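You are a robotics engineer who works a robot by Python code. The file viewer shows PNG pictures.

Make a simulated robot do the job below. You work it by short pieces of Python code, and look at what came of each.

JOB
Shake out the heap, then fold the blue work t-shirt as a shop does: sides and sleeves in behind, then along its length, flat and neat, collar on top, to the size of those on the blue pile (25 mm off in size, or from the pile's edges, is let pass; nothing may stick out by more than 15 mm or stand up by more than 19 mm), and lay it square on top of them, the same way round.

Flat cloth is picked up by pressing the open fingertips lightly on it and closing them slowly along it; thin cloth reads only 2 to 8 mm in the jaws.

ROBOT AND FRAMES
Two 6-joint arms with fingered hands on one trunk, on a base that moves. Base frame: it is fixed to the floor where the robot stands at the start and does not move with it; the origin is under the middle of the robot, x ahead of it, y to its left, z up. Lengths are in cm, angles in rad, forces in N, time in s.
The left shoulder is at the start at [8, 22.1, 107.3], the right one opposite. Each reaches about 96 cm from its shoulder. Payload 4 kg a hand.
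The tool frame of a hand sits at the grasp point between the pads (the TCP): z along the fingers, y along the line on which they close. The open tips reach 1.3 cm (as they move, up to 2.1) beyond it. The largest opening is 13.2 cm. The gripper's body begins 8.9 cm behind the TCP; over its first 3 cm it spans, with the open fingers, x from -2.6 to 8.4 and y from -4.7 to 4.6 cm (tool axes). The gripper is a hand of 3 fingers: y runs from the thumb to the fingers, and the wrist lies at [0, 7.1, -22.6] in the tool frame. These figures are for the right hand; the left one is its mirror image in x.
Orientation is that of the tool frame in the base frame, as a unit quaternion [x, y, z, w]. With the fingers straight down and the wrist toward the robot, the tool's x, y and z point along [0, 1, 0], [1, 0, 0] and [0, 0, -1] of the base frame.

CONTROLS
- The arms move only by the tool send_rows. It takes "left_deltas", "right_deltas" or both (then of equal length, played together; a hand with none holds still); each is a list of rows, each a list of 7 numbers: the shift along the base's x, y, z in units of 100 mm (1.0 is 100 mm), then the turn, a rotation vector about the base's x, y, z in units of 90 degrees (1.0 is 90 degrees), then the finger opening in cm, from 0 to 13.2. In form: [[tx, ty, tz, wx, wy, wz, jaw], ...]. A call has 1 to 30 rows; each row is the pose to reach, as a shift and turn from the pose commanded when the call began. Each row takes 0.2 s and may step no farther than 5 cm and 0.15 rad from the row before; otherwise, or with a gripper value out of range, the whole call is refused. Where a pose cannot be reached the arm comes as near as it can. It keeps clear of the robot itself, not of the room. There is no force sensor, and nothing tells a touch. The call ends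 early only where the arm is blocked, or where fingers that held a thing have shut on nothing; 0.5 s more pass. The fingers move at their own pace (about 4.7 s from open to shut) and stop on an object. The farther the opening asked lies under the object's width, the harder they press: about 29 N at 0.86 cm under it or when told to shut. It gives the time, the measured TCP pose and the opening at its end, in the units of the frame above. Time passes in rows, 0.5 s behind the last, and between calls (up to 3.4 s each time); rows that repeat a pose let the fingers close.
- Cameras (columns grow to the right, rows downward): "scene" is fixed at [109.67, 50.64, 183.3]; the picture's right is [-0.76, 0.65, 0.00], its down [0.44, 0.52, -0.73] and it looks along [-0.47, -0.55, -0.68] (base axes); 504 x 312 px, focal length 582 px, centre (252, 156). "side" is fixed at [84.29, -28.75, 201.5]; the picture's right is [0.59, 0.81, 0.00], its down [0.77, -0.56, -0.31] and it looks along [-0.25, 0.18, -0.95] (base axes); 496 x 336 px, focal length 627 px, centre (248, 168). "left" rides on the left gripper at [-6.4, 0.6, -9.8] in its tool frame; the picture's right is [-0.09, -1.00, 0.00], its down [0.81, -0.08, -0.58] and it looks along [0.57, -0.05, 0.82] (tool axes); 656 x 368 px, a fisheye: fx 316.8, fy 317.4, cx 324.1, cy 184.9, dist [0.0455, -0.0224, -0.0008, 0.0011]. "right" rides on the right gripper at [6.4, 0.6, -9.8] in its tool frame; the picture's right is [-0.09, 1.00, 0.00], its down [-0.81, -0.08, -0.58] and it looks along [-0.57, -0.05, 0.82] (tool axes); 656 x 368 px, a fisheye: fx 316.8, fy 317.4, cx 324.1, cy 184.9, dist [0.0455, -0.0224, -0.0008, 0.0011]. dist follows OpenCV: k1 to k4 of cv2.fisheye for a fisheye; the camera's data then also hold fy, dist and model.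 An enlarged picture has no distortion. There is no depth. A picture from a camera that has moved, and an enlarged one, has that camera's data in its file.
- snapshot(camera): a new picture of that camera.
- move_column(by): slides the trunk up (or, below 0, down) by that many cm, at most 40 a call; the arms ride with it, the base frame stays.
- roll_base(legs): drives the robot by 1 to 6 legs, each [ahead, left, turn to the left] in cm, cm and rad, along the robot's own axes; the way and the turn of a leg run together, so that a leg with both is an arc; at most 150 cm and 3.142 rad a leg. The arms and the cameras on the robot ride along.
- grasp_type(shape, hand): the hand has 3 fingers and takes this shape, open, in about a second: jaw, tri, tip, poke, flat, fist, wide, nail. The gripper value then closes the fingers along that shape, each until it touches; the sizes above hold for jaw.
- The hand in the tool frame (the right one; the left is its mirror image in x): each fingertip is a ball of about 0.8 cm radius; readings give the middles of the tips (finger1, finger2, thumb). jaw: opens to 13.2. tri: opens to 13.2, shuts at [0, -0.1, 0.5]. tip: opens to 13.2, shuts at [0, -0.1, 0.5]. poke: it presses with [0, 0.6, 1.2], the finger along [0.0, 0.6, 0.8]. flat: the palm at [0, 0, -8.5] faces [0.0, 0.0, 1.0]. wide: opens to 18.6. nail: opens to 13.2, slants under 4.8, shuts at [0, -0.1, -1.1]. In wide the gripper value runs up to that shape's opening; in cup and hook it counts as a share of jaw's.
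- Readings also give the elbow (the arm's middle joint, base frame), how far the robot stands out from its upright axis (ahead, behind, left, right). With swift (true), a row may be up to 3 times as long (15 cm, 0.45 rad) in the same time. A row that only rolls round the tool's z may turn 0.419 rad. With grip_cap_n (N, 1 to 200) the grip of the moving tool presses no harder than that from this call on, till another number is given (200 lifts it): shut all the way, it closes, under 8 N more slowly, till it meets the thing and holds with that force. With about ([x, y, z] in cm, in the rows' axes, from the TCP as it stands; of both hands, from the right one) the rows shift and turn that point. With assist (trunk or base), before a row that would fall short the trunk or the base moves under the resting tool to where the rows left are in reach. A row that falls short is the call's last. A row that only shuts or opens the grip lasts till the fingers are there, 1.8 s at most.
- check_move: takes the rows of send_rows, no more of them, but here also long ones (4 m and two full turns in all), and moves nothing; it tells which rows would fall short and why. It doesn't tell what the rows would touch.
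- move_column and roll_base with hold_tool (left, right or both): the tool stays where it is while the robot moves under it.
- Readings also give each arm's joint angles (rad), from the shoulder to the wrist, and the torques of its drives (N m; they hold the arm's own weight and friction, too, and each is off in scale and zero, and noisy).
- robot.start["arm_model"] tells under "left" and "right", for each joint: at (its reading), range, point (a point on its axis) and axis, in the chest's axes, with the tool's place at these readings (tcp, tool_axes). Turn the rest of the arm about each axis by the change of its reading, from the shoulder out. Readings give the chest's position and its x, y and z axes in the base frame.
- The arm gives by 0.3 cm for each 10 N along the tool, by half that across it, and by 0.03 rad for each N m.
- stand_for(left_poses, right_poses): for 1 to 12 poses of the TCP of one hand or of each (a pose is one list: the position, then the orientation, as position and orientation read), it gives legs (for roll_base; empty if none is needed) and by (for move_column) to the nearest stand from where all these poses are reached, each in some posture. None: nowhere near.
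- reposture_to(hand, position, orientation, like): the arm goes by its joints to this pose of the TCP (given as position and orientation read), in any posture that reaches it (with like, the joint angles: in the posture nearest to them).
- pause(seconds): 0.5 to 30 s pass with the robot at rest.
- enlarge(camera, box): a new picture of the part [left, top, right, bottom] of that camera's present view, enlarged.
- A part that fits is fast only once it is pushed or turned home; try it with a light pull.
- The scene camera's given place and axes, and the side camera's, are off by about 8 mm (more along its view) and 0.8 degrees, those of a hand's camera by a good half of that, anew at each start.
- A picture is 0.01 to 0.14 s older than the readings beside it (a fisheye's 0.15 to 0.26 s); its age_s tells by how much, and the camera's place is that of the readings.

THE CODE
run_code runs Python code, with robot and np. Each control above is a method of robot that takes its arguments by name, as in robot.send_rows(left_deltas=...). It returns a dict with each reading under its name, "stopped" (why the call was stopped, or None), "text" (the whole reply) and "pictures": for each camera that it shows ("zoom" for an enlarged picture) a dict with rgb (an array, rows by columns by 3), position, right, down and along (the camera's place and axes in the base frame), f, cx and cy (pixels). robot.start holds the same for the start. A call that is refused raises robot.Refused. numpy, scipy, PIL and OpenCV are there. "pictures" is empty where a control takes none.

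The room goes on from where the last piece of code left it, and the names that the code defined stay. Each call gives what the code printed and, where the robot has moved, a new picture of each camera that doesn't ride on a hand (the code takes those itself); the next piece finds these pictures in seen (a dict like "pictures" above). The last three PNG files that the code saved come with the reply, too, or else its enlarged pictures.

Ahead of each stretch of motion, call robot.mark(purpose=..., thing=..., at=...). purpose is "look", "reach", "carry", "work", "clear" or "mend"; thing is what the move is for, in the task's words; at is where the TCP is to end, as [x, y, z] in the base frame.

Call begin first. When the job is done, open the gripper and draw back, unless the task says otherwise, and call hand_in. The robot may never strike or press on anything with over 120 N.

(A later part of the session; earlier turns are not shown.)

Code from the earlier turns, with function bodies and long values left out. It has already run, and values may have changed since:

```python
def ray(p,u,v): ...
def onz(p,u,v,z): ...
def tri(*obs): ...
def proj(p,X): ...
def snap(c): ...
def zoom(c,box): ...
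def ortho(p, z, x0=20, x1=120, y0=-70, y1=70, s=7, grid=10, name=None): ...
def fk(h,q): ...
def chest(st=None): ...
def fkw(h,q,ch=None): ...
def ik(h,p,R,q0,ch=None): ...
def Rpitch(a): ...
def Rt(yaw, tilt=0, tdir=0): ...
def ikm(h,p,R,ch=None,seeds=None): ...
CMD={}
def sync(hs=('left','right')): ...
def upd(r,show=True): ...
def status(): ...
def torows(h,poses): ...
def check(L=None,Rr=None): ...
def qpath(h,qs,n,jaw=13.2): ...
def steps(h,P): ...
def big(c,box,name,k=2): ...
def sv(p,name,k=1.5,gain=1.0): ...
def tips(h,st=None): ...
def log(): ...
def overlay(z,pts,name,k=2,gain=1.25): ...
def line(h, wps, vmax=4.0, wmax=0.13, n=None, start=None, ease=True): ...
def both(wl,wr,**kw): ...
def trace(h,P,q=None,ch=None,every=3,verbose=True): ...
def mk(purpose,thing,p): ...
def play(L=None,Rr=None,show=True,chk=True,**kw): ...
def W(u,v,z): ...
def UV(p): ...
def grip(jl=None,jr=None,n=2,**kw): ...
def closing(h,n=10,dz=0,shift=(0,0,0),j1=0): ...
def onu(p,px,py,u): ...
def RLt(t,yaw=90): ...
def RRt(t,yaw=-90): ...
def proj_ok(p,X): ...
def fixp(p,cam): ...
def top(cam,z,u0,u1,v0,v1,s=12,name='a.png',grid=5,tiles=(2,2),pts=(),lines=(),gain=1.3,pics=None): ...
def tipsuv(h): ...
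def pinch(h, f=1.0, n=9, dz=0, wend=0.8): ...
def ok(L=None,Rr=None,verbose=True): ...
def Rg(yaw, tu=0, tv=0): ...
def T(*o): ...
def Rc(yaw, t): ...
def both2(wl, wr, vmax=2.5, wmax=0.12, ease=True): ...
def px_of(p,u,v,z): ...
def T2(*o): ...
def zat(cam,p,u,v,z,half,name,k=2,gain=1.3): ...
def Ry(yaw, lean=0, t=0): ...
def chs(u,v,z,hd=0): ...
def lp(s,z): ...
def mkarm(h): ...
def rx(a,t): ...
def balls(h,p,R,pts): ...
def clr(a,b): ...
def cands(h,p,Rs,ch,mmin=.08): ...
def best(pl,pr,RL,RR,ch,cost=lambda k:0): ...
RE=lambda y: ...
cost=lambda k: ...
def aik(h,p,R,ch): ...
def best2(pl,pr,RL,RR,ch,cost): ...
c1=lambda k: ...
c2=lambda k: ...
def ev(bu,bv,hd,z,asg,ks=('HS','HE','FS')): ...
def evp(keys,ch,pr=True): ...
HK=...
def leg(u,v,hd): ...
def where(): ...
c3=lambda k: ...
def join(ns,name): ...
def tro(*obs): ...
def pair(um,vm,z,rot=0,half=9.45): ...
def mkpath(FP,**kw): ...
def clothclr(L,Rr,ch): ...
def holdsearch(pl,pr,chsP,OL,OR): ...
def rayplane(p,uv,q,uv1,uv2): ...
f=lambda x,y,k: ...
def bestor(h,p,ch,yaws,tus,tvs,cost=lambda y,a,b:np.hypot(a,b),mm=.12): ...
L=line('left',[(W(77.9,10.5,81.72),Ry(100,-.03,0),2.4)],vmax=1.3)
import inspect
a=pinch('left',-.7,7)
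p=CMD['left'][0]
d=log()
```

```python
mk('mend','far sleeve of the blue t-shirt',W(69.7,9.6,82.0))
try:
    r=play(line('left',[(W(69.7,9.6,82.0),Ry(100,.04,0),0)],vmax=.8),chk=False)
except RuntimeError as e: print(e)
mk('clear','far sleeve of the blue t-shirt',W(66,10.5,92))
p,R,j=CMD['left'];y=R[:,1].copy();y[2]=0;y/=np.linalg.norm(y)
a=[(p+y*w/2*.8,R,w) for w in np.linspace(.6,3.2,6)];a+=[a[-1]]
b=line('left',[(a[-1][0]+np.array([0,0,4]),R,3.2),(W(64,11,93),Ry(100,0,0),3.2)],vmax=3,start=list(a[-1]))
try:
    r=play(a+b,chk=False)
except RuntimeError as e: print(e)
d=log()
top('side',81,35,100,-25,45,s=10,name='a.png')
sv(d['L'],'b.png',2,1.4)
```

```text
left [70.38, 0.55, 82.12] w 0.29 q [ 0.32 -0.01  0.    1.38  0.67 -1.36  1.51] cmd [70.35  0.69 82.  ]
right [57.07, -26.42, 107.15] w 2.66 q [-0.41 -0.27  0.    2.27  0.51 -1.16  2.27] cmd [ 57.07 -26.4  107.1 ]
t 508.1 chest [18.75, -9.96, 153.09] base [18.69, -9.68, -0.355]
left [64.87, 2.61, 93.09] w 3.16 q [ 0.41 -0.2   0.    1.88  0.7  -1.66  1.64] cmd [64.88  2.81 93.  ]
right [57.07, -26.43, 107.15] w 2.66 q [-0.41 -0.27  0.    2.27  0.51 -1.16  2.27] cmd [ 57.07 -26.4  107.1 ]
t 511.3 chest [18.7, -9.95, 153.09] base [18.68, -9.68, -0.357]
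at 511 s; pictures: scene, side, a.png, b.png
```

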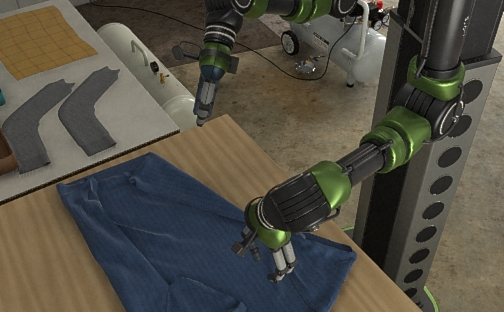

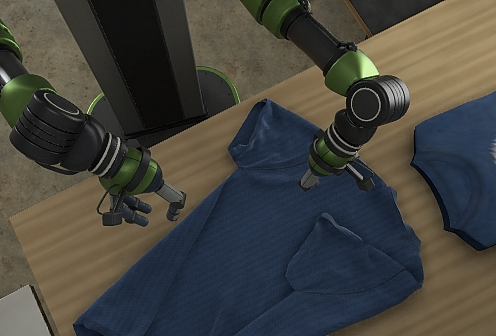

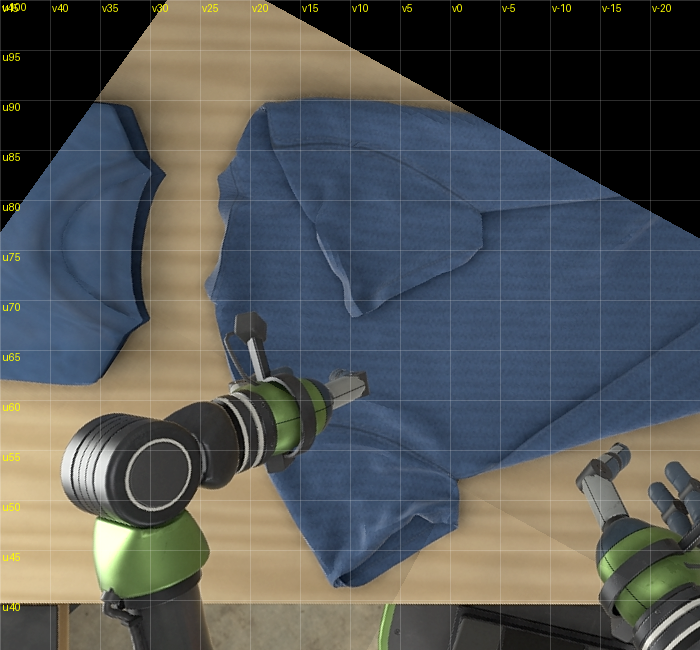

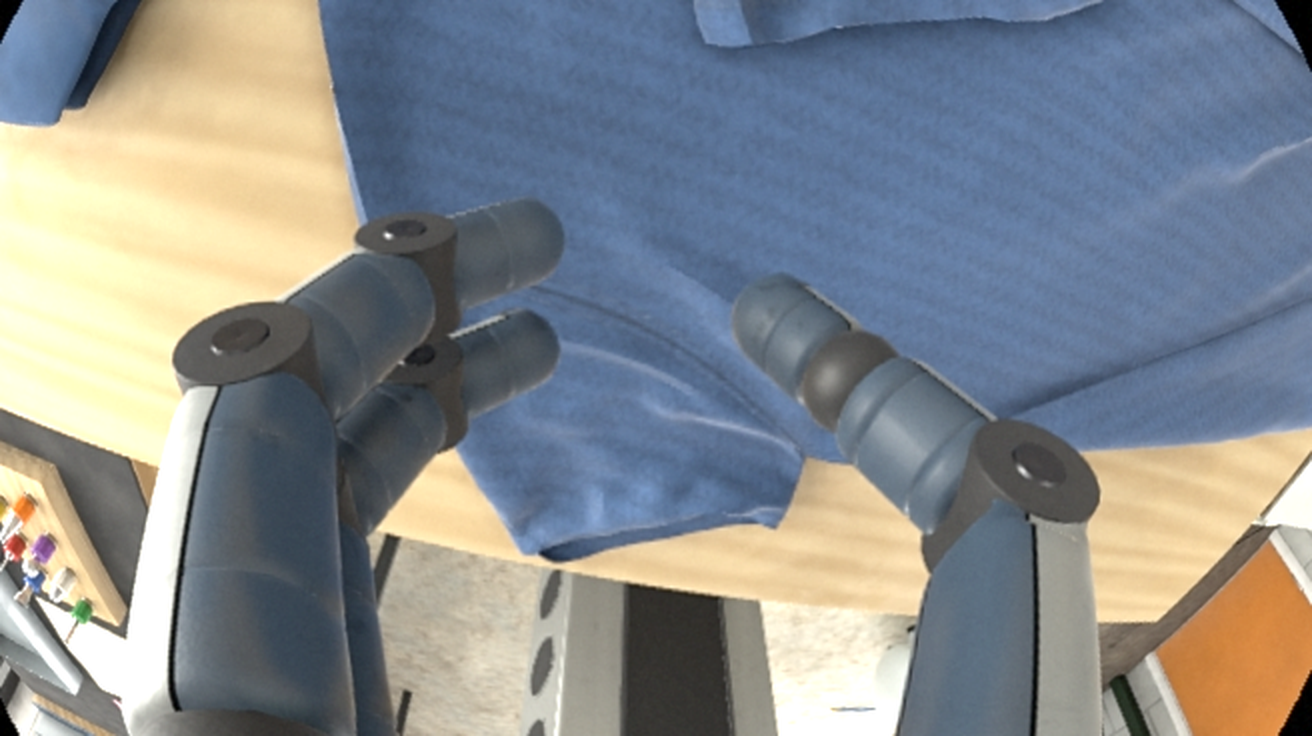

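```python
zat('side',d['D'],47,7,81,45,'a.png',1,1.5)
zat('scene',d['S'],47,7,81,50,'b.png',1,1.5)
zat('left',d['L'],46,7,81,90,'c.png',1,1.2)
join(['a.png','b.png','c.png'],'d.png')
top('side',81,37,67,-15,28,s=24,name='e.png',gain=1.6)
top('scene',81,50,97,-50,5,s=16,name='f.png',gain=1.6)
```

```text
at 511 s; pictures: d.png, e.png, f.png
```

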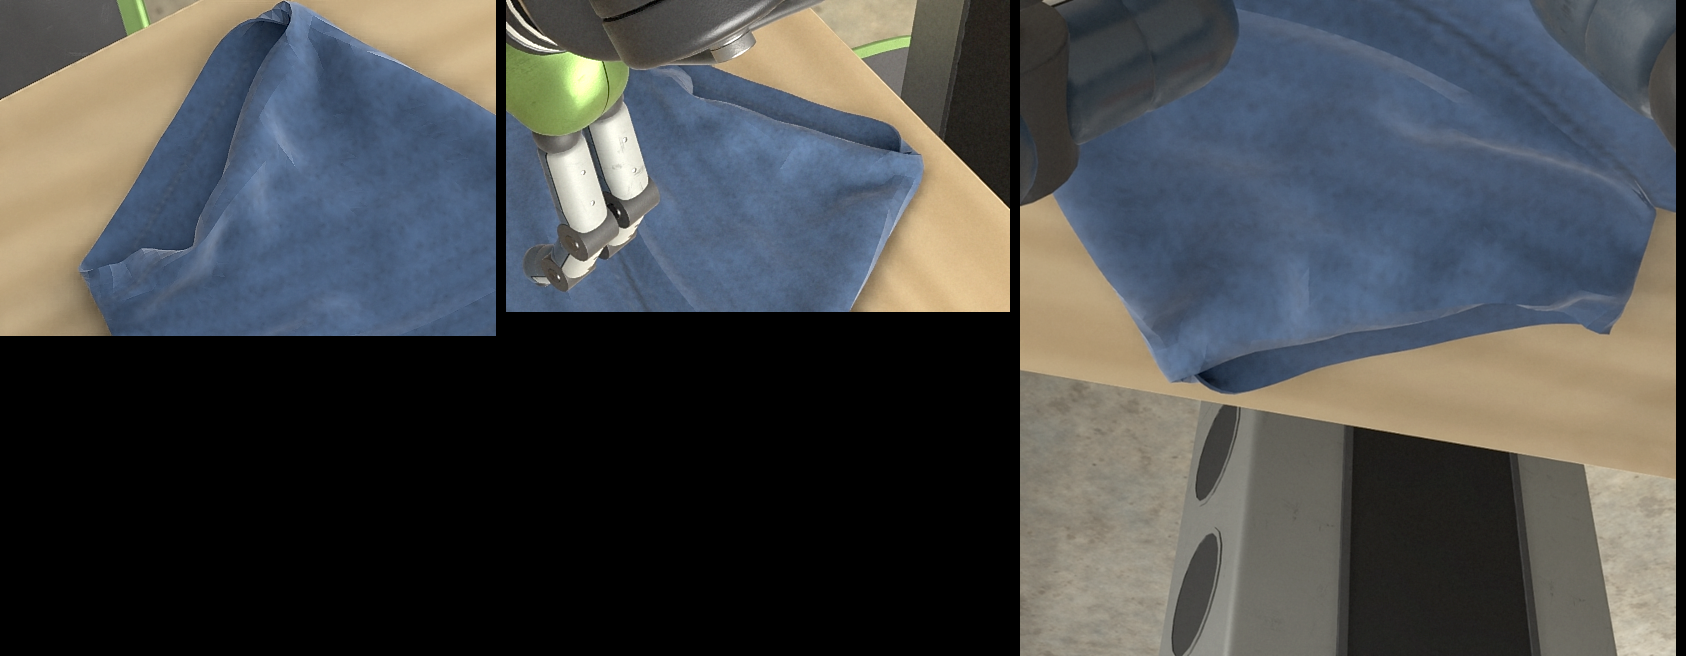

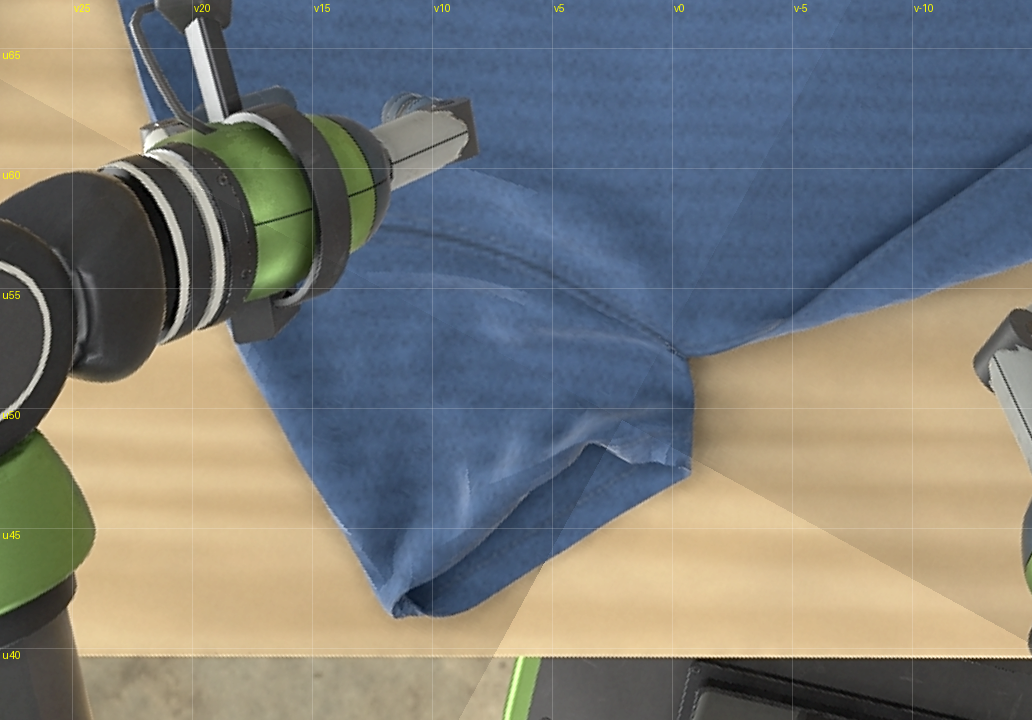

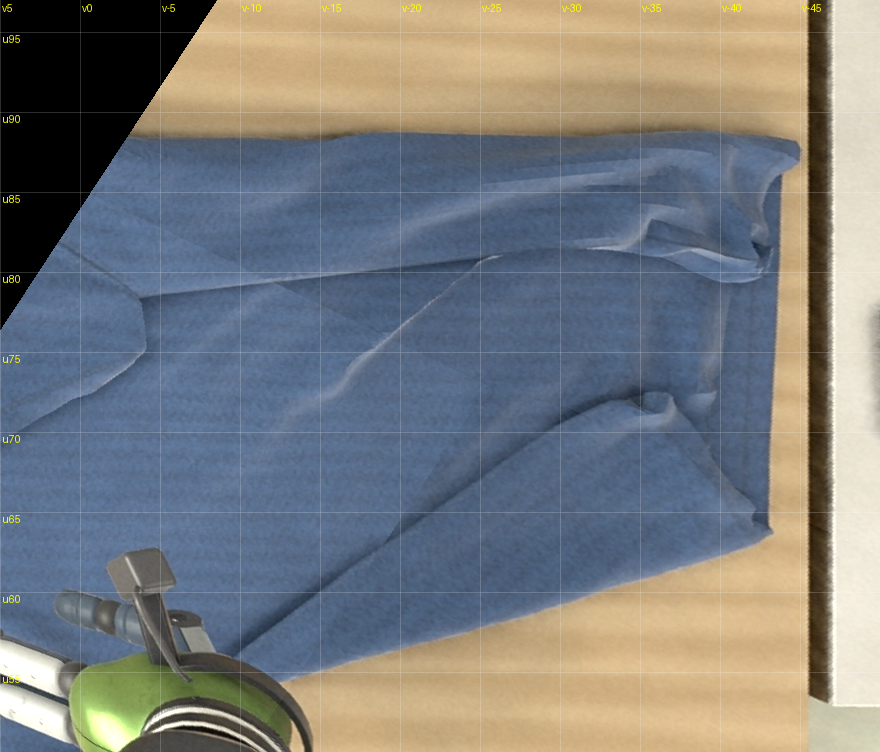

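```python
z1=zat('scene',d['S'],72,-37,81,30,'a.png',2,1.6)
z2=zat('side',d['D'],72,-37,81,42,'b.png',2,1.6)
join(['a.png','b.png'],'d.png')
sv(d['R'],'e.png',2,1.4)
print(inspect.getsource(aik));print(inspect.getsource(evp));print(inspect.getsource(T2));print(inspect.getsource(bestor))
ch=chest()
for yaw in [-120,-90,-54,-20,0,32,60]:
    for t in [0,.15]:
        q,pts,m=aik('right',W(71,-36,81.6),Ry(yaw,0,t),ch);print(yaw,t,round(m,2),np.round(q,2))
```

```text
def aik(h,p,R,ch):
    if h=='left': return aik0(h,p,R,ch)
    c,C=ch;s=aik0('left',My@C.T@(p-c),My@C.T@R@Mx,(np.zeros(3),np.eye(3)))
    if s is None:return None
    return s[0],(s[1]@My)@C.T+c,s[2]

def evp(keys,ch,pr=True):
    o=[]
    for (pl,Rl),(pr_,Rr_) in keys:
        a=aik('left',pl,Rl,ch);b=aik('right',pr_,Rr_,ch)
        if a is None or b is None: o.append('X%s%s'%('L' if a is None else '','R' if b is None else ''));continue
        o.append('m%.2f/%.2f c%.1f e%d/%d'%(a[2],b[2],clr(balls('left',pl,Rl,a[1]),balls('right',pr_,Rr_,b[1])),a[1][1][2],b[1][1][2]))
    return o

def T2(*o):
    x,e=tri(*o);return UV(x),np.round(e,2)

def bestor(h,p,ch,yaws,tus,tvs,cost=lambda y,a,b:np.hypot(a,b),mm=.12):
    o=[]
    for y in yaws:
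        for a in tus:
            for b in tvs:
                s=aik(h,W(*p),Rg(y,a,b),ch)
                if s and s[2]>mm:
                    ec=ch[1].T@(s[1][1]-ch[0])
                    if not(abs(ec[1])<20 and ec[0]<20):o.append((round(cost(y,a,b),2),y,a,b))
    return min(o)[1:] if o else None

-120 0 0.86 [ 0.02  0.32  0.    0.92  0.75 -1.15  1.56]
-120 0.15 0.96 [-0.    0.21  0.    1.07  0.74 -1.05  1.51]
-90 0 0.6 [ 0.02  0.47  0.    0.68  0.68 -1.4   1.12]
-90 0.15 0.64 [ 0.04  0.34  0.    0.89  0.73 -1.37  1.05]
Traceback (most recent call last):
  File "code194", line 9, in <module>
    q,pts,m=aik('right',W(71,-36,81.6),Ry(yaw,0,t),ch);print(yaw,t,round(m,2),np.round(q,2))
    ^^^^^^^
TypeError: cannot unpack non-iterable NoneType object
at 511 s; pictures: e.png
```

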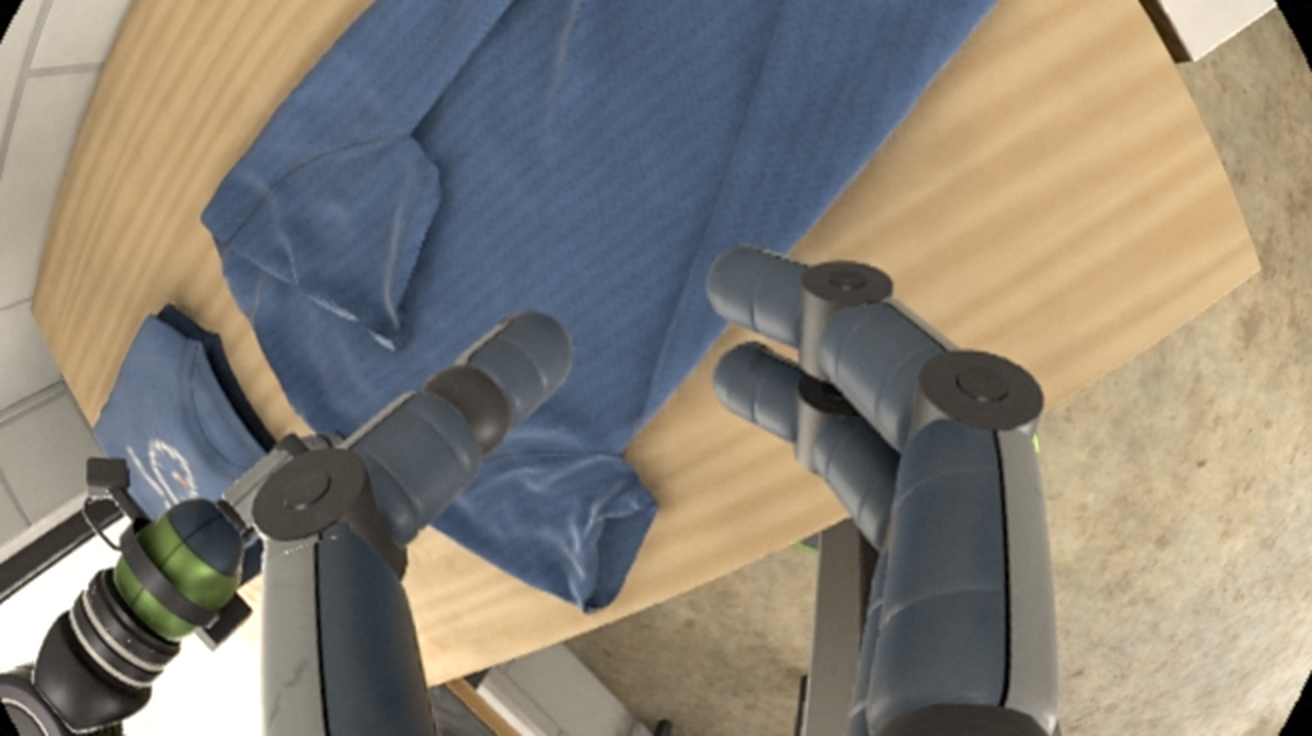

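```python
join(['a.png','b.png'],'d.png')
ch=chest()
for yaw in [-170,-150,-130,-120,-90,-70]:
    for P in [(71,-36),(71,-42)]:
        s=aik('right',W(*P,81.6),Ry(yaw,0,0.05),ch);print(yaw,P,None if s is None else (round(s[2],2),np.round(s[0],2)))
print('left')
for yaw in [30,45,60,75,90,110]:
    for tu,tv in [(0,0),(0,.15),(0,.3),(-.15,0),(-.15,.15)]:
        s=aik('left',W(43,11.5,81.3),Rg(yaw,tu,tv),ch)
        if s: 
            ec=ch[1].T@(s[1][1]-ch[0]);print(yaw,tu,tv,round(s[2],2),np.round(s[0],2),'elbow',ec.round(0))
        else: print(yaw,tu,tv,None)
```

```text
Traceback (most recent call last):
  File "code195", line 1, in <module>
    join(['a.png','b.png'],'d.png')
    ~~~~^^^^^^^^^^^^^^^^^^^^^^^^^^^
  File "code131", line 8, in join
    ims=[Image.open(n).copy() for n in ns];I=Image.new('RGB',(sum(i.width+10 for i in ims),max(i.height for i in ims)));x=0
         ~~~~~~~~~~^^^
FileNotFoundError: [Errno 2] No such file or directory: 'a.png'
at 511 s; pictures: none, as the robot has not moved
```

```python
z1=zat('scene',d['S'],72,-37,81,30,'a.png',2,1.6)
z2=zat('side',d['D'],72,-37,81,42,'b.png',2,1.6)
ch=chest()
for yaw in [-170,-150,-130,-120,-90,-70]:
    for P in [(71,-36),(71,-42)]:
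        s=aik('right',W(*P,81.6),Ry(yaw,0,0.05),ch);print(yaw,P,None if s is None else (round(s[2],2),np.round(s[0],2)))
print('left')
for yaw in [30,45,60,75,90,110]:
    for tu,tv in [(0,0),(0,.15),(0,.3),(-.15,0),(-.15,.15)]:
        s=aik('left',W(43,11.5,81.3),Rg(yaw,tu,tv),ch)
        if s: 
            ec=ch[1].T@(s[1][1]-ch[0]);print(yaw,tu,tv,round(s[2],2),np.round(s[0],2),'elbow',ec.round(0))
        else: print(yaw,tu,tv,None)
```

```text
-170 (71, -36) (np.float64(0.34), array([-0.1 ,  0.16,  0.  ,  1.14,  0.26, -0.64,  2.66]))
-170 (71, -42) (np.float64(0.55), array([ 0.04,  0.2 ,  0.  ,  1.09,  0.4 , -0.67,  2.45]))
-150 (71, -36) (np.float64(0.89), array([-0.04,  0.19,  0.  ,  1.11,  0.58, -0.79,  2.11]))
-150 (71, -42) (np.float64(1.01), array([ 0.09,  0.24,  0.  ,  1.04,  0.65, -0.85,  1.95]))
-130 (71, -36) (np.float64(1.0), array([-0.  ,  0.24,  0.  ,  1.03,  0.72, -1.01,  1.71]))
-130 (71, -42) (np.float64(0.91), array([ 0.12,  0.3 ,  0.  ,  0.95,  0.74, -1.07,  1.59]))
-120 (71, -36) (np.float64(0.89), array([ 0.01,  0.28,  0.  ,  0.98,  0.74, -1.12,  1.55]))
-120 (71, -42) (np.float64(0.83), array([ 0.14,  0.34,  0.  ,  0.88,  0.75, -1.17,  1.43]))
-90 (71, -36) (np.float64(0.61), array([ 0.03,  0.42,  0.  ,  0.76,  0.7 , -1.4 ,  1.1 ]))
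-90 (71, -42) (np.float64(0.57), array([ 0.14,  0.51,  0.  ,  0.61,  0.67, -1.41,  0.98]))
-70 (71, -36) (np.float64(0.5), array([ 0.01,  0.55,  0.  ,  0.54,  0.59, -1.51,  0.8 ]))
-70 (71, -42) None
left
30 0 0 0.1 [ 0.39 -0.49  0.    1.74  0.24 -1.91  0.36] elbow [ -5.  17. -35.]
30 0 0.15 0.16 [ 0.19 -0.5   0.    1.75  0.24 -1.85  0.6 ] elbow [ -7.  19. -35.]
30 0 0.3 0.19 [-0.01 -0.48  0.    1.74  0.22 -1.81  0.84] elbow [ -6.  22. -35.]
30 -0.15 0 -0.04 [ 0.36 -0.4   0.    1.65  0.26 -2.04  0.44] elbow [ -3.  18. -36.]
30 -0.15 0.15 0.01 [ 0.2  -0.4   0.    1.66  0.25 -1.99  0.64] elbow [ -3.  20. -36.]
45 0 0 0.15 [ 0.49 -0.51  0.    1.75  0.34 -1.85  0.51] elbow [ -5.  15. -35.]
45 0 0.15 0.25 [ 0.28 -0.53  0.    1.77  0.32 -1.76  0.75] elbow [ -7.  18. -34.]
45 0 0.3 0.32 [ 0.06 -0.52  0.    1.77  0.29 -1.69  1.  ] elbow [ -8.  21. -34.]
45 -0.15 0 0.03 [ 0.45 -0.42  0.    1.67  0.36 -1.98  0.62] elbow [ -3.  17. -36.]
45 -0.15 0.15 0.11 [ 0.27 -0.43  0.    1.69  0.34 -1.9   0.82] elbow [ -4.  19. -36.]
60 0 0 0.22 [ 0.59 -0.53  0.    1.76  0.43 -1.78  0.66] elbow [ -5.  13. -34.]
60 0 0.15 0.36 [ 0.36 -0.56  0.    1.8   0.4  -1.65  0.89] elbow [ -8.  16. -34.]
60 0 0.3 0.46 [ 0.12 -0.56  0.    1.8   0.35 -1.55  1.15] elbow [ -9.  20. -34.]
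60 -0.15 0 0.11 [ 0.52 -0.45  0.    1.69  0.44 -1.89  0.8 ] elbow [ -3.  16. -35.]
60 -0.15 0.15 0.22 [ 0.34 -0.47  0.    1.72  0.41 -1.79  0.99] elbow [ -5.  18. -35.]
75 0 0 0.31 [ 0.68 -0.56  0.    1.78  0.51 -1.7   0.8 ] elbow [ -5.  12. -34.]
75 0 0.15 0.48 [ 0.43 -0.6   0.    1.82  0.47 -1.53  1.02] elbow [ -9.  15. -33.]
75 0 0.3 0.54 [ 0.16 -0.61  0.    1.83  0.39 -1.39  1.3 ] elbow [-10.  19. -33.]
75 -0.15 0 0.22 [ 0.59 -0.48  0.    1.72  0.52 -1.79  0.97] elbow [ -4.  14. -35.]
75 -0.15 0.15 0.35 [ 0.39 -0.51  0.    1.76  0.47 -1.66  1.15] elbow [ -6.  16. -35.]
90 0 0 0.42 [ 0.76 -0.6   0.    1.79  0.59 -1.59  0.93] elbow [ -5.  10. -33.]
90 0 0.15 0.51 [ 0.49 -0.64  0.    1.83  0.54 -1.38  1.16] elbow [ -9.  13. -32.]
90 0 0.3 0.5 [ 0.17 -0.65  0.    1.85  0.43 -1.2   1.48] elbow [-12.  19. -32.]
90 -0.15 0 0.35 [ 0.65 -0.53  0.    1.75  0.57 -1.66  1.13] elbow [ -5.  13. -34.]
90 -0.15 0.15 0.51 [ 0.43 -0.56  0.    1.79  0.51 -1.5   1.32] elbow [ -7.  15. -34.]
110 0 0 0.5 [ 0.84 -0.65  0.    1.81  0.68 -1.42  1.11] elbow [ -5.   7. -32.]
110 0 0.15 0.45 [ 0.51 -0.7   0.    1.85  0.61 -1.15  1.36] elbow [-11.  12. -31.]
110 0 0.3 0.45 [ 0.1  -0.71  0.    1.86  0.41 -0.92  1.8 ] elbow [-14.  20. -31.]
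110 -0.15 0 0.55 [ 0.69 -0.59  0.    1.79  0.63 -1.46  1.35] elbow [ -6.  11. -33.]
110 -0.15 0.15 0.53 [ 0.43 -0.62  0.    1.83  0.54 -1.26  1.57] elbow [ -9.  14. -33.]
at 511 s; pictures: a.png, b.png
```

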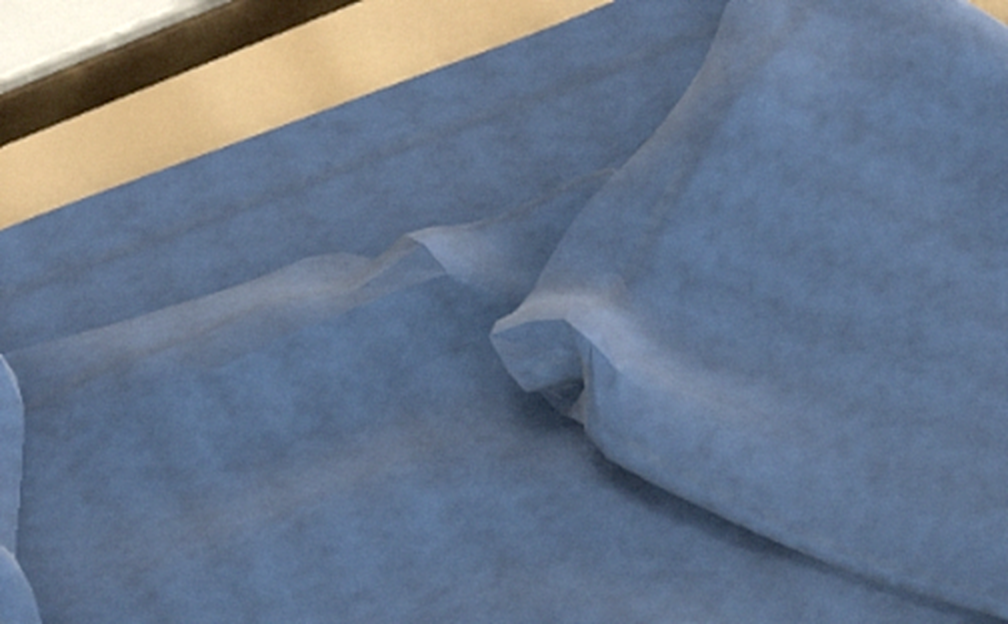

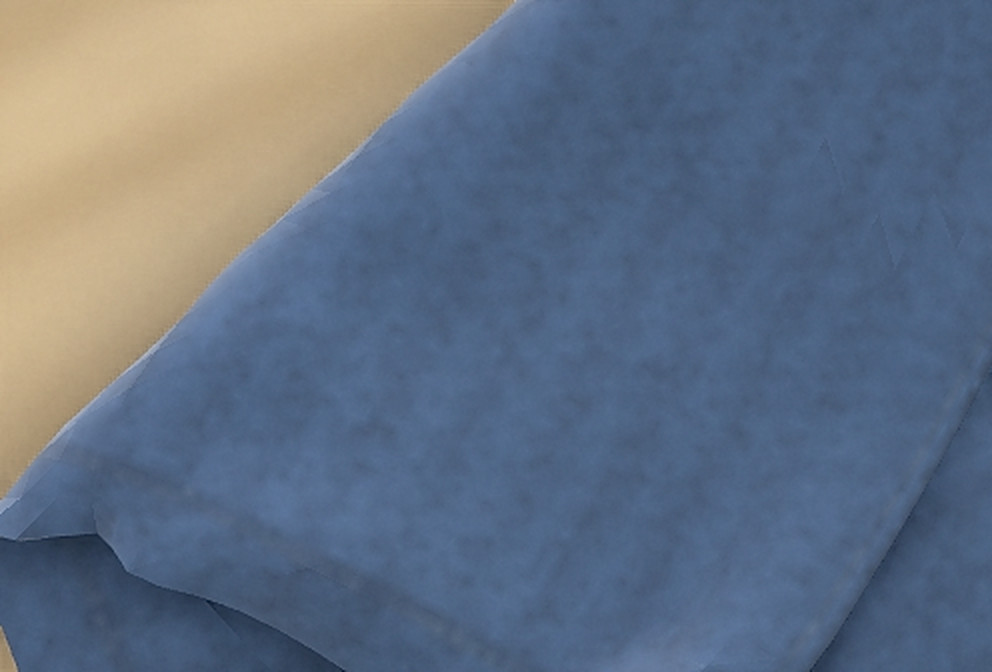

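```python
print(HK)
def rep(h,p,R,ch):
    s=aik(h,p,R,ch)
    if s is None: return 'X'
    ec=ch[1].T@(s[1][1]-ch[0]);return 'm%.2f e(%d,%d,%d)'%(s[2],*ec)
for st in [(15.6,-8.2,-28),(13,-8,-28),(15,-9,-33),(12,-8,-22)]:
  for z in [153,145,138,131]:
    ch=chs(st[0],st[1],z,st[2])
    print(st,z,[rep('left',W(43,11.5,81.3),Rg(y,0,0),ch) for y in (120,100)],rep('left',W(62,10,100),Ry(90,0,0.1),ch),[rep('left',W(81.5,11.5,83),Ry(y,0,t),ch) for y,t in ((65,.1),(80,.2))],rep('right',W(71,-36,81.6),Ry(-140,0,0),ch),rep('right',W(71,-42,81.6),Ry(-172,0,0),ch))
```

```text
[((array([ 80.46, -51.2 ,  81.6 ]), array([[-0.99,  0.12,  0.11],
       [ 0.13,  0.99,  0.04],
       [-0.1 ,  0.05, -0.99]])), (array([ 61.7, -48.1,  81.6]), array([[ 0.99, -0.12,  0.09],
       [-0.13, -0.99,  0.07],
       [ 0.08, -0.08, -0.99]]))), ((array([ 81.07, -45.64,  90.  ]), array([[-0.96,  0.14,  0.23],
       [ 0.11,  0.99, -0.13],
       [-0.25, -0.1 , -0.96]])), (array([ 62.29, -42.73,  90.  ]), array([[ 0.94, -0.09,  0.32],
       [-0.15, -0.98,  0.16],
       [ 0.29, -0.2 , -0.94]]))), ((array([ 82.72, -32.74, 102.  ]), array([[-0.87,  0.15,  0.46],
       [ 0.09,  0.98, -0.16],
       [-0.48, -0.1 , -0.87]])), (array([ 63.94, -29.84, 102.  ]), array([[ 0.83, -0.01,  0.55],
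       [-0.21, -0.93,  0.3 ],
       [ 0.51, -0.37, -0.78]]))), ((array([ 84.24, -20.84, 109.  ]), array([[-0.79,  0.16,  0.59],
       [ 0.07,  0.98, -0.17],
       [-0.6 , -0.09, -0.79]])), (array([ 65.39, -18.43, 109.  ]), array([[ 0.8 ,  0.06,  0.59],
       [-0.27, -0.85,  0.46],
       [ 0.53, -0.53, -0.66]]))), ((array([86.14, -5.96, 99.  ]), array([[-0.87,  0.15,  0.46],
       [ 0.09,  0.98, -0.16],
       [-0.48, -0.1 , -0.87]])), (array([67.29, -3.55, 99.  ]), array([[ 0.94,  0.  ,  0.35],
       [-0.22, -0.77,  0.59],
       [ 0.27, -0.63, -0.72]]))), ((array([87.91,  7.93, 84.  ]), array([[-0.96,  0.15,  0.22],
       [ 0.1 ,  0.97, -0.23],
       [-0.25, -0.2 , -0.95]])), (array([69.07, 10.34, 84.  ]), array([[ 0.99, -0.1 ,  0.07],
       [-0.13, -0.82,  0.56],
       [-0.  , -0.56, -0.83]])))]
(15.6, -8.2, -28) 153 ['m0.40 e(5,3,-32)', 'm0.31 e(4,5,-33)'] m0.06 e(4,18,-37) ['m0.40 e(23,35,-31)', 'm0.53 e(19,32,-34)'] X X
(15.6, -8.2, -28) 145 ['m0.30 e(5,1,-31)', 'm0.13 e(3,3,-32)'] m-0.12 e(6,20,-37) ['m0.15 e(20,33,-33)', 'm0.33 e(17,30,-35)'] m0.85 e(27,-15,-31) m0.38 e(27,-16,-31)
(15.6, -8.2, -28) 138 ['m0.15 e(5,0,-30)', 'm-0.02 e(3,2,-31)'] m-0.27 e(9,23,-37) ['m-0.02 e(20,32,-33)', 'm0.17 e(17,30,-35)'] m0.82 e(26,-15,-31) m0.29 e(25,-17,-32)
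(15.6, -8.2, -28) 131 ['m-0.01 e(5,0,-30)', 'm-0.19 e(3,2,-31)'] m-0.39 e(13,28,-36) ['m-0.17 e(20,33,-33)', 'm0.03 e(17,31,-35)'] m0.65 e(26,-15,-31) m0.24 e(26,-16,-32)
(13, -8, -28) 153 ['m0.54 e(3,5,-33)', 'm0.36 e(2,7,-34)'] m0.08 e(5,20,-37) ['X', 'm0.58 e(21,34,-32)'] X X
(13, -8, -28) 145 ['m0.38 e(2,3,-32)', 'm0.19 e(1,5,-33)'] m-0.10 e(7,22,-37) ['m0.20 e(22,34,-31)', 'm0.36 e(19,32,-34)'] m0.65 e(31,-14,-28) m0.41 e(30,-15,-29)
(13, -8, -28) 138 ['m0.23 e(2,2,-31)', 'm0.03 e(1,4,-32)'] m-0.24 e(10,25,-37) ['m0.02 e(22,34,-32)', 'm0.20 e(19,32,-34)'] m0.85 e(29,-14,-30) m0.30 e(28,-16,-30)
(13, -8, -28) 131 ['m0.07 e(2,2,-31)', 'm-0.14 e(1,4,-32)'] m-0.36 e(15,29,-36) ['m-0.13 e(22,34,-32)', 'm0.06 e(19,32,-34)'] m0.69 e(29,-14,-30) m0.24 e(28,-16,-30)
(15, -9, -33) 153 ['m0.17 e(9,5,-33)', 'm0.24 e(7,6,-34)'] m0.01 e(4,17,-37) ['m0.37 e(21,37,-31)', 'm0.50 e(17,33,-34)'] X X
(15, -9, -33) 145 ['m0.17 e(10,2,-32)', 'm0.05 e(7,4,-33)'] m-0.17 e(6,20,-37) ['m0.12 e(18,34,-33)', 'm0.29 e(15,31,-35)'] m0.66 e(30,-11,-28) m0.39 e(29,-13,-29)
(15, -9, -33) 138 ['m0.04 e(10,1,-31)', 'm-0.12 e(7,3,-32)'] m-0.32 e(8,24,-37) ['m-0.05 e(18,34,-33)', 'm0.14 e(15,31,-35)'] m0.84 e(28,-12,-30) m0.29 e(27,-14,-30)
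(15, -9, -33) 131 ['m-0.13 e(10,1,-31)', 'm-0.29 e(7,3,-32)'] m-0.43 e(12,29,-36) ['m-0.20 e(19,35,-33)', 'm-0.00 e(16,32,-35)'] m0.70 e(28,-12,-30) m0.23 e(27,-14,-30)
(12, -8, -22) 153 ['m0.60 e(-1,8,-33)', 'm0.45 e(0,10,-34)'] m0.13 e(7,21,-37) ['X', 'm0.59 e(26,34,-30)'] X X
(12, -8, -22) 145 ['m0.50 e(-2,6,-32)', 'm0.28 e(-2,8,-33)'] m-0.05 e(9,23,-37) ['m0.27 e(27,33,-29)', 'm0.42 e(22,31,-33)'] m0.77 e(29,-17,-29) m0.39 e(28,-18,-30)
(12, -8, -22) 138 ['m0.29 e(-3,5,-32)', 'm0.13 e(-2,7,-33)'] m-0.19 e(12,25,-37) ['m0.08 e(25,33,-30)', 'm0.26 e(22,31,-33)'] m0.83 e(28,-17,-31) m0.29 e(27,-18,-31)
(12, -8, -22) 131 ['m0.09 e(-3,5,-32)', 'm-0.04 e(-2,8,-33)'] m-0.32 e(17,28,-35) ['m-0.07 e(26,33,-30)', 'm0.11 e(22,31,-32)'] m0.67 e(28,-17,-31) m0.24 e(27,-18,-31)
at 511 s; pictures: none, as the robot has not moved
```

```python
def good(h,p,R,ch,mm=.12):
    s=aik(h,p,R,ch)
    if s is None or s[2]<mm: return False
    ec=ch[1].T@(s[1][1]-ch[0]);return not(abs(ec[1])<19.5 and ec[0]<20)
import itertools,time
t0=time.time();res=[]
for u,v,hd,z in itertools.product([12,16,19.8],[-7.2,-3,1,5],[-13,-6,0,6],[153,147,141]):
    ch=chs(u,v,z,hd)
    if not good('right',W(71,-42,81.6),Ry(-150,0,.15),ch):continue
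    if not any(good('left',W(81.5,11.5,83),Ry(y,0,t),ch) for y,t in((80,.2),(80,.35))):continue
    o=[(y,tu,tv) for y in(80,100,120) for tu in(0,-.15) for tv in(0,.1) if good('left',W(43,11.5,81.3),Rg(y,tu,tv),ch)]
    if o: print(u,v,hd,z,o)
print(time.time()-t0)
ch=chest()
print('right hand at cuff',[(y,rep('right',W(43,11.5,81.3),Rg(y,0,0),ch)) for y in(-30,-60,-90,-120,-150)])
```

```text
(120, 0, 0.1), (120, -0.15, 0), (120, -0.15, 0.1)]
19.8 -7.2 0 153 [(80, 0, 0.1), (80, -0.15, 0), (80, -0.15, 0.1), (100, 0, 0.1), (100, -0.15, 0.1), (120, 0, 0.1), (120, -0.15, 0.1)]
19.8 -7.2 0 147 [(80, 0, 0.1), (80, -0.15, 0), (80, -0.15, 0.1), (100, 0, 0.1), (100, -0.15, 0.1), (120, 0, 0.1), (120, -0.15, 0.1)]
19.8 -7.2 0 141 [(80, 0, 0.1), (80, -0.15, 0.1), (100, 0, 0.1), (100, -0.15, 0.1), (120, 0, 0.1), (120, -0.15, 0.1)]
19.8 -7.2 6 153 [(80, 0, 0), (80, 0, 0.1), (80, -0.15, 0), (80, -0.15, 0.1), (100, 0, 0), (100, 0, 0.1), (100, -0.15, 0), (100, -0.15, 0.1), (120, 0, 0), (120, 0, 0.1), (120, -0.15, 0), (120, -0.15, 0.1)]
19.8 -7.2 6 147 [(80, 0, 0), (80, 0, 0.1), (80, -0.15, 0), (80, -0.15, 0.1), (100, 0, 0), (100, 0, 0.1), (100, -0.15, 0), (100, -0.15, 0.1), (120, 0, 0), (120, 0, 0.1), (120, -0.15, 0), (120, -0.15, 0.1)]
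19.8 -7.2 6 141 [(80, 0, 0), (80, 0, 0.1), (80, -0.15, 0.1), (100, 0, 0), (100, 0, 0.1), (100, -0.15, 0), (100, -0.15, 0.1), (120, 0, 0), (120, 0, 0.1), (120, -0.15, 0), (120, -0.15, 0.1)]
19.8 -3 -13 153 [(120, 0, 0.1), (120, -0.15, 0.1)]
19.8 -3 -13 147 [(120, 0, 0.1), (120, -0.15, 0.1)]
19.8 -3 -13 141 [(120, 0, 0.1), (120, -0.15, 0.1)]
19.8 -3 -6 153 [(80, 0, 0), (80, 0, 0.1), (80, -0.15, 0), (80, -0.15, 0.1), (100, 0, 0), (100, 0, 0.1), (100, -0.15, 0), (100, -0.15, 0.1), (120, 0, 0), (120, 0, 0.1), (120, -0.15, 0), (120, -0.15, 0.1)]
19.8 -3 -6 147 [(80, 0, 0), (80, 0, 0.1), (80, -0.15, 0), (80, -0.15, 0.1), (100, 0, 0.1), (100, -0.15, 0), (100, -0.15, 0.1), (120, 0, 0), (120, 0, 0.1), (120, -0.15, 0), (120, -0.15, 0.1)]
19.8 -3 -6 141 [(80, 0, 0), (80, 0, 0.1), (80, -0.15, 0), (80, -0.15, 0.1), (100, 0, 0.1), (100, -0.15, 0), (100, -0.15, 0.1), (120, 0, 0), (120, 0, 0.1), (120, -0.15, 0), (120, -0.15, 0.1)]
19.8 -3 0 153 [(80, 0, 0), (80, 0, 0.1), (80, -0.15, 0), (80, -0.15, 0.1), (100, 0, 0), (100, 0, 0.1), (100, -0.15, 0), (100, -0.15, 0.1), (120, 0, 0), (120, 0, 0.1), (120, -0.15, 0), (120, -0.15, 0.1)]
19.8 -3 0 147 [(80, 0, 0), (80, 0, 0.1), (80, -0.15, 0), (80, -0.15, 0.1), (100, 0, 0), (100, 0, 0.1), (100, -0.15, 0), (100, -0.15, 0.1), (120, 0, 0), (120, 0, 0.1), (120, -0.15, 0), (120, -0.15, 0.1)]
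19.8 -3 0 141 [(80, 0, 0), (80, 0, 0.1), (80, -0.15, 0), (80, -0.15, 0.1), (100, 0, 0), (100, 0, 0.1), (100, -0.15, 0), (100, -0.15, 0.1), (120, 0, 0), (120, 0, 0.1), (120, -0.15, 0), (120, -0.15, 0.1)]
19.8 -3 6 153 [(80, 0, 0), (80, 0, 0.1), (80, -0.15, 0), (80, -0.15, 0.1), (100, 0, 0), (100, 0, 0.1), (100, -0.15, 0), (100, -0.15, 0.1), (120, 0, 0), (120, 0, 0.1), (120, -0.15, 0), (120, -0.15, 0.1)]
19.8 -3 6 147 [(80, 0, 0), (80, 0, 0.1), (80, -0.15, 0), (80, -0.15, 0.1), (100, 0, 0), (100, 0, 0.1), (100, -0.15, 0), (100, -0.15, 0.1), (120, 0, 0), (120, 0, 0.1), (120, -0.15, 0), (120, -0.15, 0.1)]
19.8 -3 6 141 [(80, 0, 0), (80, 0, 0.1), (80, -0.15, 0), (80, -0.15, 0.1), (100, 0, 0), (100, 0, 0.1), (100, -0.15, 0), (100, -0.15, 0.1), (120, 0, 0), (120, 0, 0.1), (120, -0.15, 0), (120, -0.15, 0.1)]
19.8 1 -13 153 [(80, 0, 0), (80, 0, 0.1), (80, -0.15, 0), (80, -0.15, 0.1), (100, 0, 0), (100, 0, 0.1), (100, -0.15, 0), (100, -0.15, 0.1), (120, 0, 0), (120, 0, 0.1), (120, -0.15, 0), (120, -0.15, 0.1)]
19.8 1 -13 147 [(80, 0, 0), (80, 0, 0.1), (80, -0.15, 0), (80, -0.15, 0.1), (100, 0, 0), (100, 0, 0.1), (100, -0.15, 0), (100, -0.15, 0.1), (120, 0, 0), (120, 0, 0.1), (120, -0.15, 0), (120, -0.15, 0.1)]
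19.8 1 -13 141 [(80, 0, 0), (80, 0, 0.1), (80, -0.15, 0), (80, -0.15, 0.1), (100, 0, 0), (100, 0, 0.1), (100, -0.15, 0), (100, -0.15, 0.1), (120, 0, 0), (120, 0, 0.1), (120, -0.15, 0), (120, -0.15, 0.1)]
19.8 1 -6 153 [(80, 0, 0), (80, 0, 0.1), (80, -0.15, 0), (80, -0.15, 0.1), (100, 0, 0), (100, 0, 0.1), (100, -0.15, 0), (100, -0.15, 0.1), (120, 0, 0), (120, 0, 0.1), (120, -0.15, 0), (120, -0.15, 0.1)]
19.8 1 -6 147 [(80, 0, 0), (80, 0, 0.1), (80, -0.15, 0), (80, -0.15, 0.1), (100, 0, 0), (100, 0, 0.1), (100, -0.15, 0), (100, -0.15, 0.1), (120, 0, 0), (120, 0, 0.1), (120, -0.15, 0), (120, -0.15, 0.1)]
19.8 1 -6 141 [(80, 0, 0), (80, 0, 0.1), (80, -0.15, 0), (80, -0.15, 0.1), (100, 0, 0), (100, 0, 0.1), (100, -0.15, 0), (100, -0.15, 0.1), (120, 0, 0), (120, 0, 0.1), (120, -0.15, 0), (120, -0.15, 0.1)]
19.8 1 0 153 [(80, 0, 0), (80, 0, 0.1), (80, -0.15, 0), (80, -0.15, 0.1), (100, 0, 0), (100, 0, 0.1), (100, -0.15, 0), (100, -0.15, 0.1), (120, 0, 0), (120, 0, 0.1), (120, -0.15, 0), (120, -0.15, 0.1)]
19.8 1 0 147 [(80, 0, 0), (80, 0, 0.1), (80, -0.15, 0), (80, -0.15, 0.1), (100, 0, 0), (100, 0, 0.1), (100, -0.15, 0), (100, -0.15, 0.1), (120, 0, 0), (120, 0, 0.1), (120, -0.15, 0), (120, -0.15, 0.1)]
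19.8 1 0 141 [(80, 0, 0), (80, 0, 0.1), (80, -0.15, 0), (80, -0.15, 0.1), (100, 0, 0), (100, 0, 0.1), (100, -0.15, 0), (100, -0.15, 0.1), (120, 0, 0), (120, 0, 0.1), (120, -0.15, 0), (120, -0.15, 0.1)]
19.8 1 6 153 [(80, 0, 0), (80, 0, 0.1), (80, -0.15, 0), (80, -0.15, 0.1), (100, 0, 0), (100, 0, 0.1), (100, -0.15, 0), (100, -0.15, 0.1), (120, 0, 0), (120, 0, 0.1), (120, -0.15, 0), (120, -0.15, 0.1)]
19.8 1 6 147 [(80, 0, 0), (80, 0, 0.1), (80, -0.15, 0), (80, -0.15, 0.1), (100, 0, 0), (100, 0, 0.1), (100, -0.15, 0), (100, -0.15, 0.1), (120, 0, 0), (120, 0, 0.1), (120, -0.15, 0), (120, -0.15, 0.1)]
19.8 1 6 141 [(80, 0, 0), (80, 0, 0.1), (80, -0.15, 0), (80, -0.15, 0.1), (100, 0, 0), (100, 0, 0.1), (100, -0.15, 0), (100, -0.15, 0.1), (120, 0, 0), (120, 0, 0.1), (120, -0.15, 0), (120, -0.15, 0.1)]
19.8 5 -13 153 [(80, 0, 0), (80, 0, 0.1), (80, -0.15, 0), (80, -0.15, 0.1), (100, 0, 0), (100, 0, 0.1), (100, -0.15, 0), (100, -0.15, 0.1), (120, 0, 0), (120, -0.15, 0), (120, -0.15, 0.1)]
19.8 5 -13 147 [(80, 0, 0), (80, 0, 0.1), (80, -0.15, 0), (80, -0.15, 0.1), (100, 0, 0), (100, 0, 0.1), (100, -0.15, 0), (100, -0.15, 0.1), (120, 0, 0), (120, -0.15, 0), (120, -0.15, 0.1)]
19.8 5 -13 141 [(80, 0, 0), (80, 0, 0.1), (80, -0.15, 0), (80, -0.15, 0.1), (100, 0, 0), (100, 0, 0.1), (100, -0.15, 0), (100, -0.15, 0.1), (120, 0, 0), (120, -0.15, 0), (120, -0.15, 0.1)]
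19.8 5 -6 153 [(80, 0, 0), (80, 0, 0.1), (80, -0.15, 0), (80, -0.15, 0.1), (100, 0, 0), (100, 0, 0.1), (100, -0.15, 0), (100, -0.15, 0.1), (120, 0, 0), (120, 0, 0.1), (120, -0.15, 0), (120, -0.15, 0.1)]
19.8 5 -6 147 [(80, 0, 0), (80, 0, 0.1), (80, -0.15, 0), (80, -0.15, 0.1), (100, 0, 0), (100, 0, 0.1), (100, -0.15, 0), (100, -0.15, 0.1), (120, 0, 0), (120, 0, 0.1), (120, -0.15, 0), (120, -0.15, 0.1)]
19.8 5 -6 141 [(80, 0, 0), (80, 0, 0.1), (80, -0.15, 0), (80, -0.15, 0.1), (100, 0, 0), (100, 0, 0.1), (100, -0.15, 0), (100, -0.15, 0.1), (120, 0, 0), (120, 0, 0.1), (120, -0.15, 0), (120, -0.15, 0.1)]
19.8 5 0 153 [(80, 0, 0), (80, 0, 0.1), (80, -0.15, 0), (80, -0.15, 0.1), (100, 0, 0), (100, 0, 0.1), (100, -0.15, 0), (100, -0.15, 0.1), (120, 0, 0), (120, 0, 0.1), (120, -0.15, 0), (120, -0.15, 0.1)]
19.8 5 0 147 [(80, 0, 0), (80, 0, 0.1), (80, -0.15, 0), (80, -0.15, 0.1), (100, 0, 0), (100, 0, 0.1), (100, -0.15, 0), (100, -0.15, 0.1), (120, 0, 0), (120, 0, 0.1), (120, -0.15, 0), (120, -0.15, 0.1)]
19.8 5 0 141 [(80, 0, 0), (80, 0, 0.1), (80, -0.15, 0), (80, -0.15, 0.1), (100, 0, 0), (100, 0, 0.1), (100, -0.15, 0), (100, -0.15, 0.1), (120, 0, 0), (120, 0, 0.1), (120, -0.15, 0), (120, -0.15, 0.1)]
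19.8 5 6 153 [(80, 0, 0), (80, 0, 0.1), (80, -0.15, 0), (80, -0.15, 0.1), (100, 0, 0), (100, 0, 0.1), (100, -0.15, 0), (100, -0.15, 0.1), (120, 0, 0), (120, 0, 0.1), (120, -0.15, 0), (120, -0.15, 0.1)]
19.8 5 6 147 [(80, 0, 0), (80, 0, 0.1), (80, -0.15, 0), (80, -0.15, 0.1), (100, 0, 0), (100, 0, 0.1), (100, -0.15, 0), (100, -0.15, 0.1), (120, 0, 0), (120, 0, 0.1), (120, -0.15, 0), (120, -0.15, 0.1)]
19.8 5 6 141 [(80, 0, 0), (80, 0, 0.1), (80, -0.15, 0), (80, -0.15, 0.1), (100, 0, 0), (100, 0, 0.1), (100, -0.15, 0), (100, -0.15, 0.1), (120, 0, 0), (120, 0, 0.1), (120, -0.15, 0), (120, -0.15, 0.1)]
0.3400249481201172
right hand at cuff [(-30, 'm0.65 e(13,-6,-33)'), (-60, 'm0.66 e(11,-11,-35)'), (-90, 'm0.60 e(10,-13,-36)'), (-120, 'm-0.01 e(9,-14,-36)'), (-150, 'm0.43 e(8,-12,-36)')]
at 511 s; pictures: none, as the robot has not moved
```

```python
mk('mend','near side of the blue t-shirt',W(43.5,11.5,87))
r=robot.roll_base(legs=[leg(19.8,-2,-6)]);upd(r,False);sync();where();print(r['stopped'])
ch=chest()
L,Rr=both2([(W(43.3,11.6,86.5),Rg(115,-.03,0.02),3.0)],[(W(70.5,-35.5,87),Ry(-135,0,0.05),3.0)],vmax=3.5)
print(ok(L,Rr))
print([rep('left',p,R,ch) for p,R,j in L[::2]])
```

```text
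base [19.5 -2.5] -5.6 chest z 153.09 L [61.4 21.4 93.1] R [ 61.1  -8.7 107.1]
None
["left hand would fall short: row 6, 7, 8, 9, 10, 11, 12, 13, 14 (row 6: the arm would meet the robot's body; short by 0.9 cm and 0.0 rad; another posture of the arm reache"]
False
['m0.36 e(4,20,-37)', 'm0.41 e(1,19,-37)', 'm0.49 e(-1,18,-36)', 'm0.57 e(-4,18,-35)', 'm0.57 e(-7,18,-34)', 'm0.54 e(-10,19,-32)', 'm0.48 e(-12,21,-31)']
at 513 s; pictures: scene, side
```

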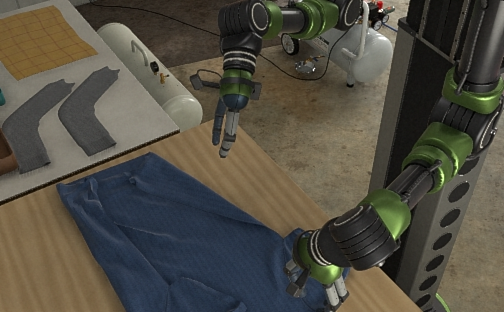

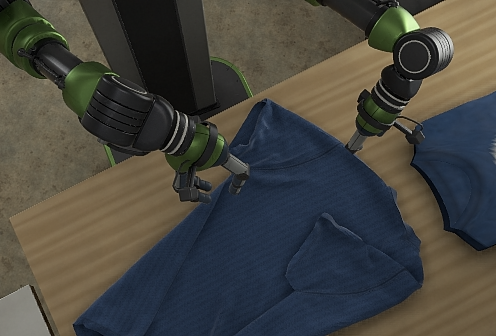

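```python
wl=[(W(56,12,91),Rg(105,0,0.12),3.0),(W(43.3,11.6,86.5),Rg(112,-.03,0.05),3.0)]
wr=[(W(66,-24,97),Ry(-133,0,0.15),3.0),(W(70.5,-35.5,87),Ry(-135,0,0.05),3.0)]
L,Rr=both2(wl,wr,vmax=3.5)
print(ok(L,Rr))
print([rep('left',p,R,ch) for p,R,j in L[::2]])
for p,R in [(W(43,11.5,81.3),Rg(112,-.03,0.05)),(W(43,11.5,81.3),Rg(112,-.03,0.0)),(W(52,11,90),Rg(105,0,.1)),(W(62.5,11,100),Rg(95,0.1,.1)),(W(72,11,91),Rg(85,0.15,.05)),(W(81,11.5,83),Ry(75,0,.15))]:
    print(rep('left',p,R,ch))
```

```text
True
['m0.36 e(4,20,-37)', 'm0.45 e(2,20,-37)', 'm0.54 e(0,21,-37)', 'm0.60 e(-1,21,-36)', 'm0.58 e(-4,22,-35)', 'm0.56 e(-8,22,-34)', 'm0.50 e(-11,23,-32)']
m0.52 e(-11,23,-32)
m0.53 e(-11,21,-32)
m0.56 e(-5,22,-35)
m0.36 e(4,22,-37)
m0.49 e(12,22,-37)
m0.64 e(26,24,-32)
at 513 s; pictures: scene, side
```

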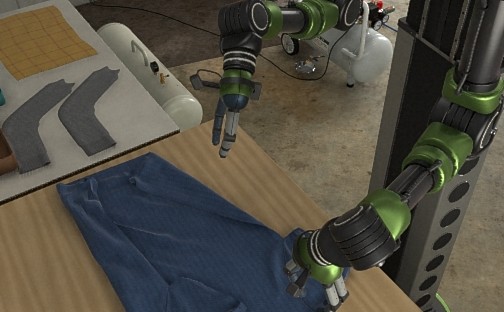

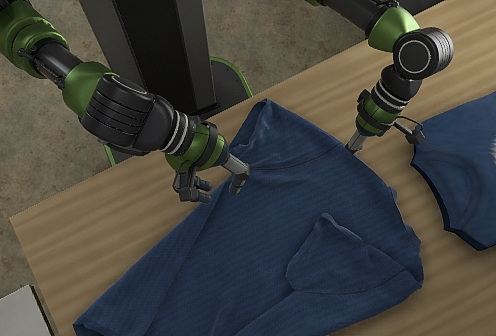

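```python
mk('reach','near sleeve and hem corner of the blue t-shirt',W(43.3,11.6,81.3))
r=play(L,Rr)
d=log()
sv(d['L'],'a.png',2,1.3);sv(d['R'],'b.png',2,1.3)
top('right',81.3,62,82,-47,-25,s=36,name='c.png',pics=[d['R']],grid=2,gain=1.3)
print(tipsuv('left'),tipsuv('right'))
```

```text
left [44.39, 6.16, 86.5] w 3.05 q [-0.04 -0.69  0.    2.    0.64 -1.06  1.86] cmd [44.42  6.02 86.5 ]
right [65.46, -44.02, 87.04] w 2.73 q [ 0.25  0.11  0.    1.38  0.65 -1.19  1.83] cmd [ 65.44 -44.14  87.  ]
t 517.1 chest [19.4, -4.8, 153.09] base [18.98, -4.99, -0.225]
[[43.5  14.46 86.12]
 [41.28 13.4  86.04]
 [44.13  9.49 85.99]] [[ 69.74 -37.83  86.59]
 [ 68.04 -36.14  86.37]
 [ 72.12 -33.76  86.47]]
at 517 s; pictures: scene, side, a.png, b.png, c.png
```

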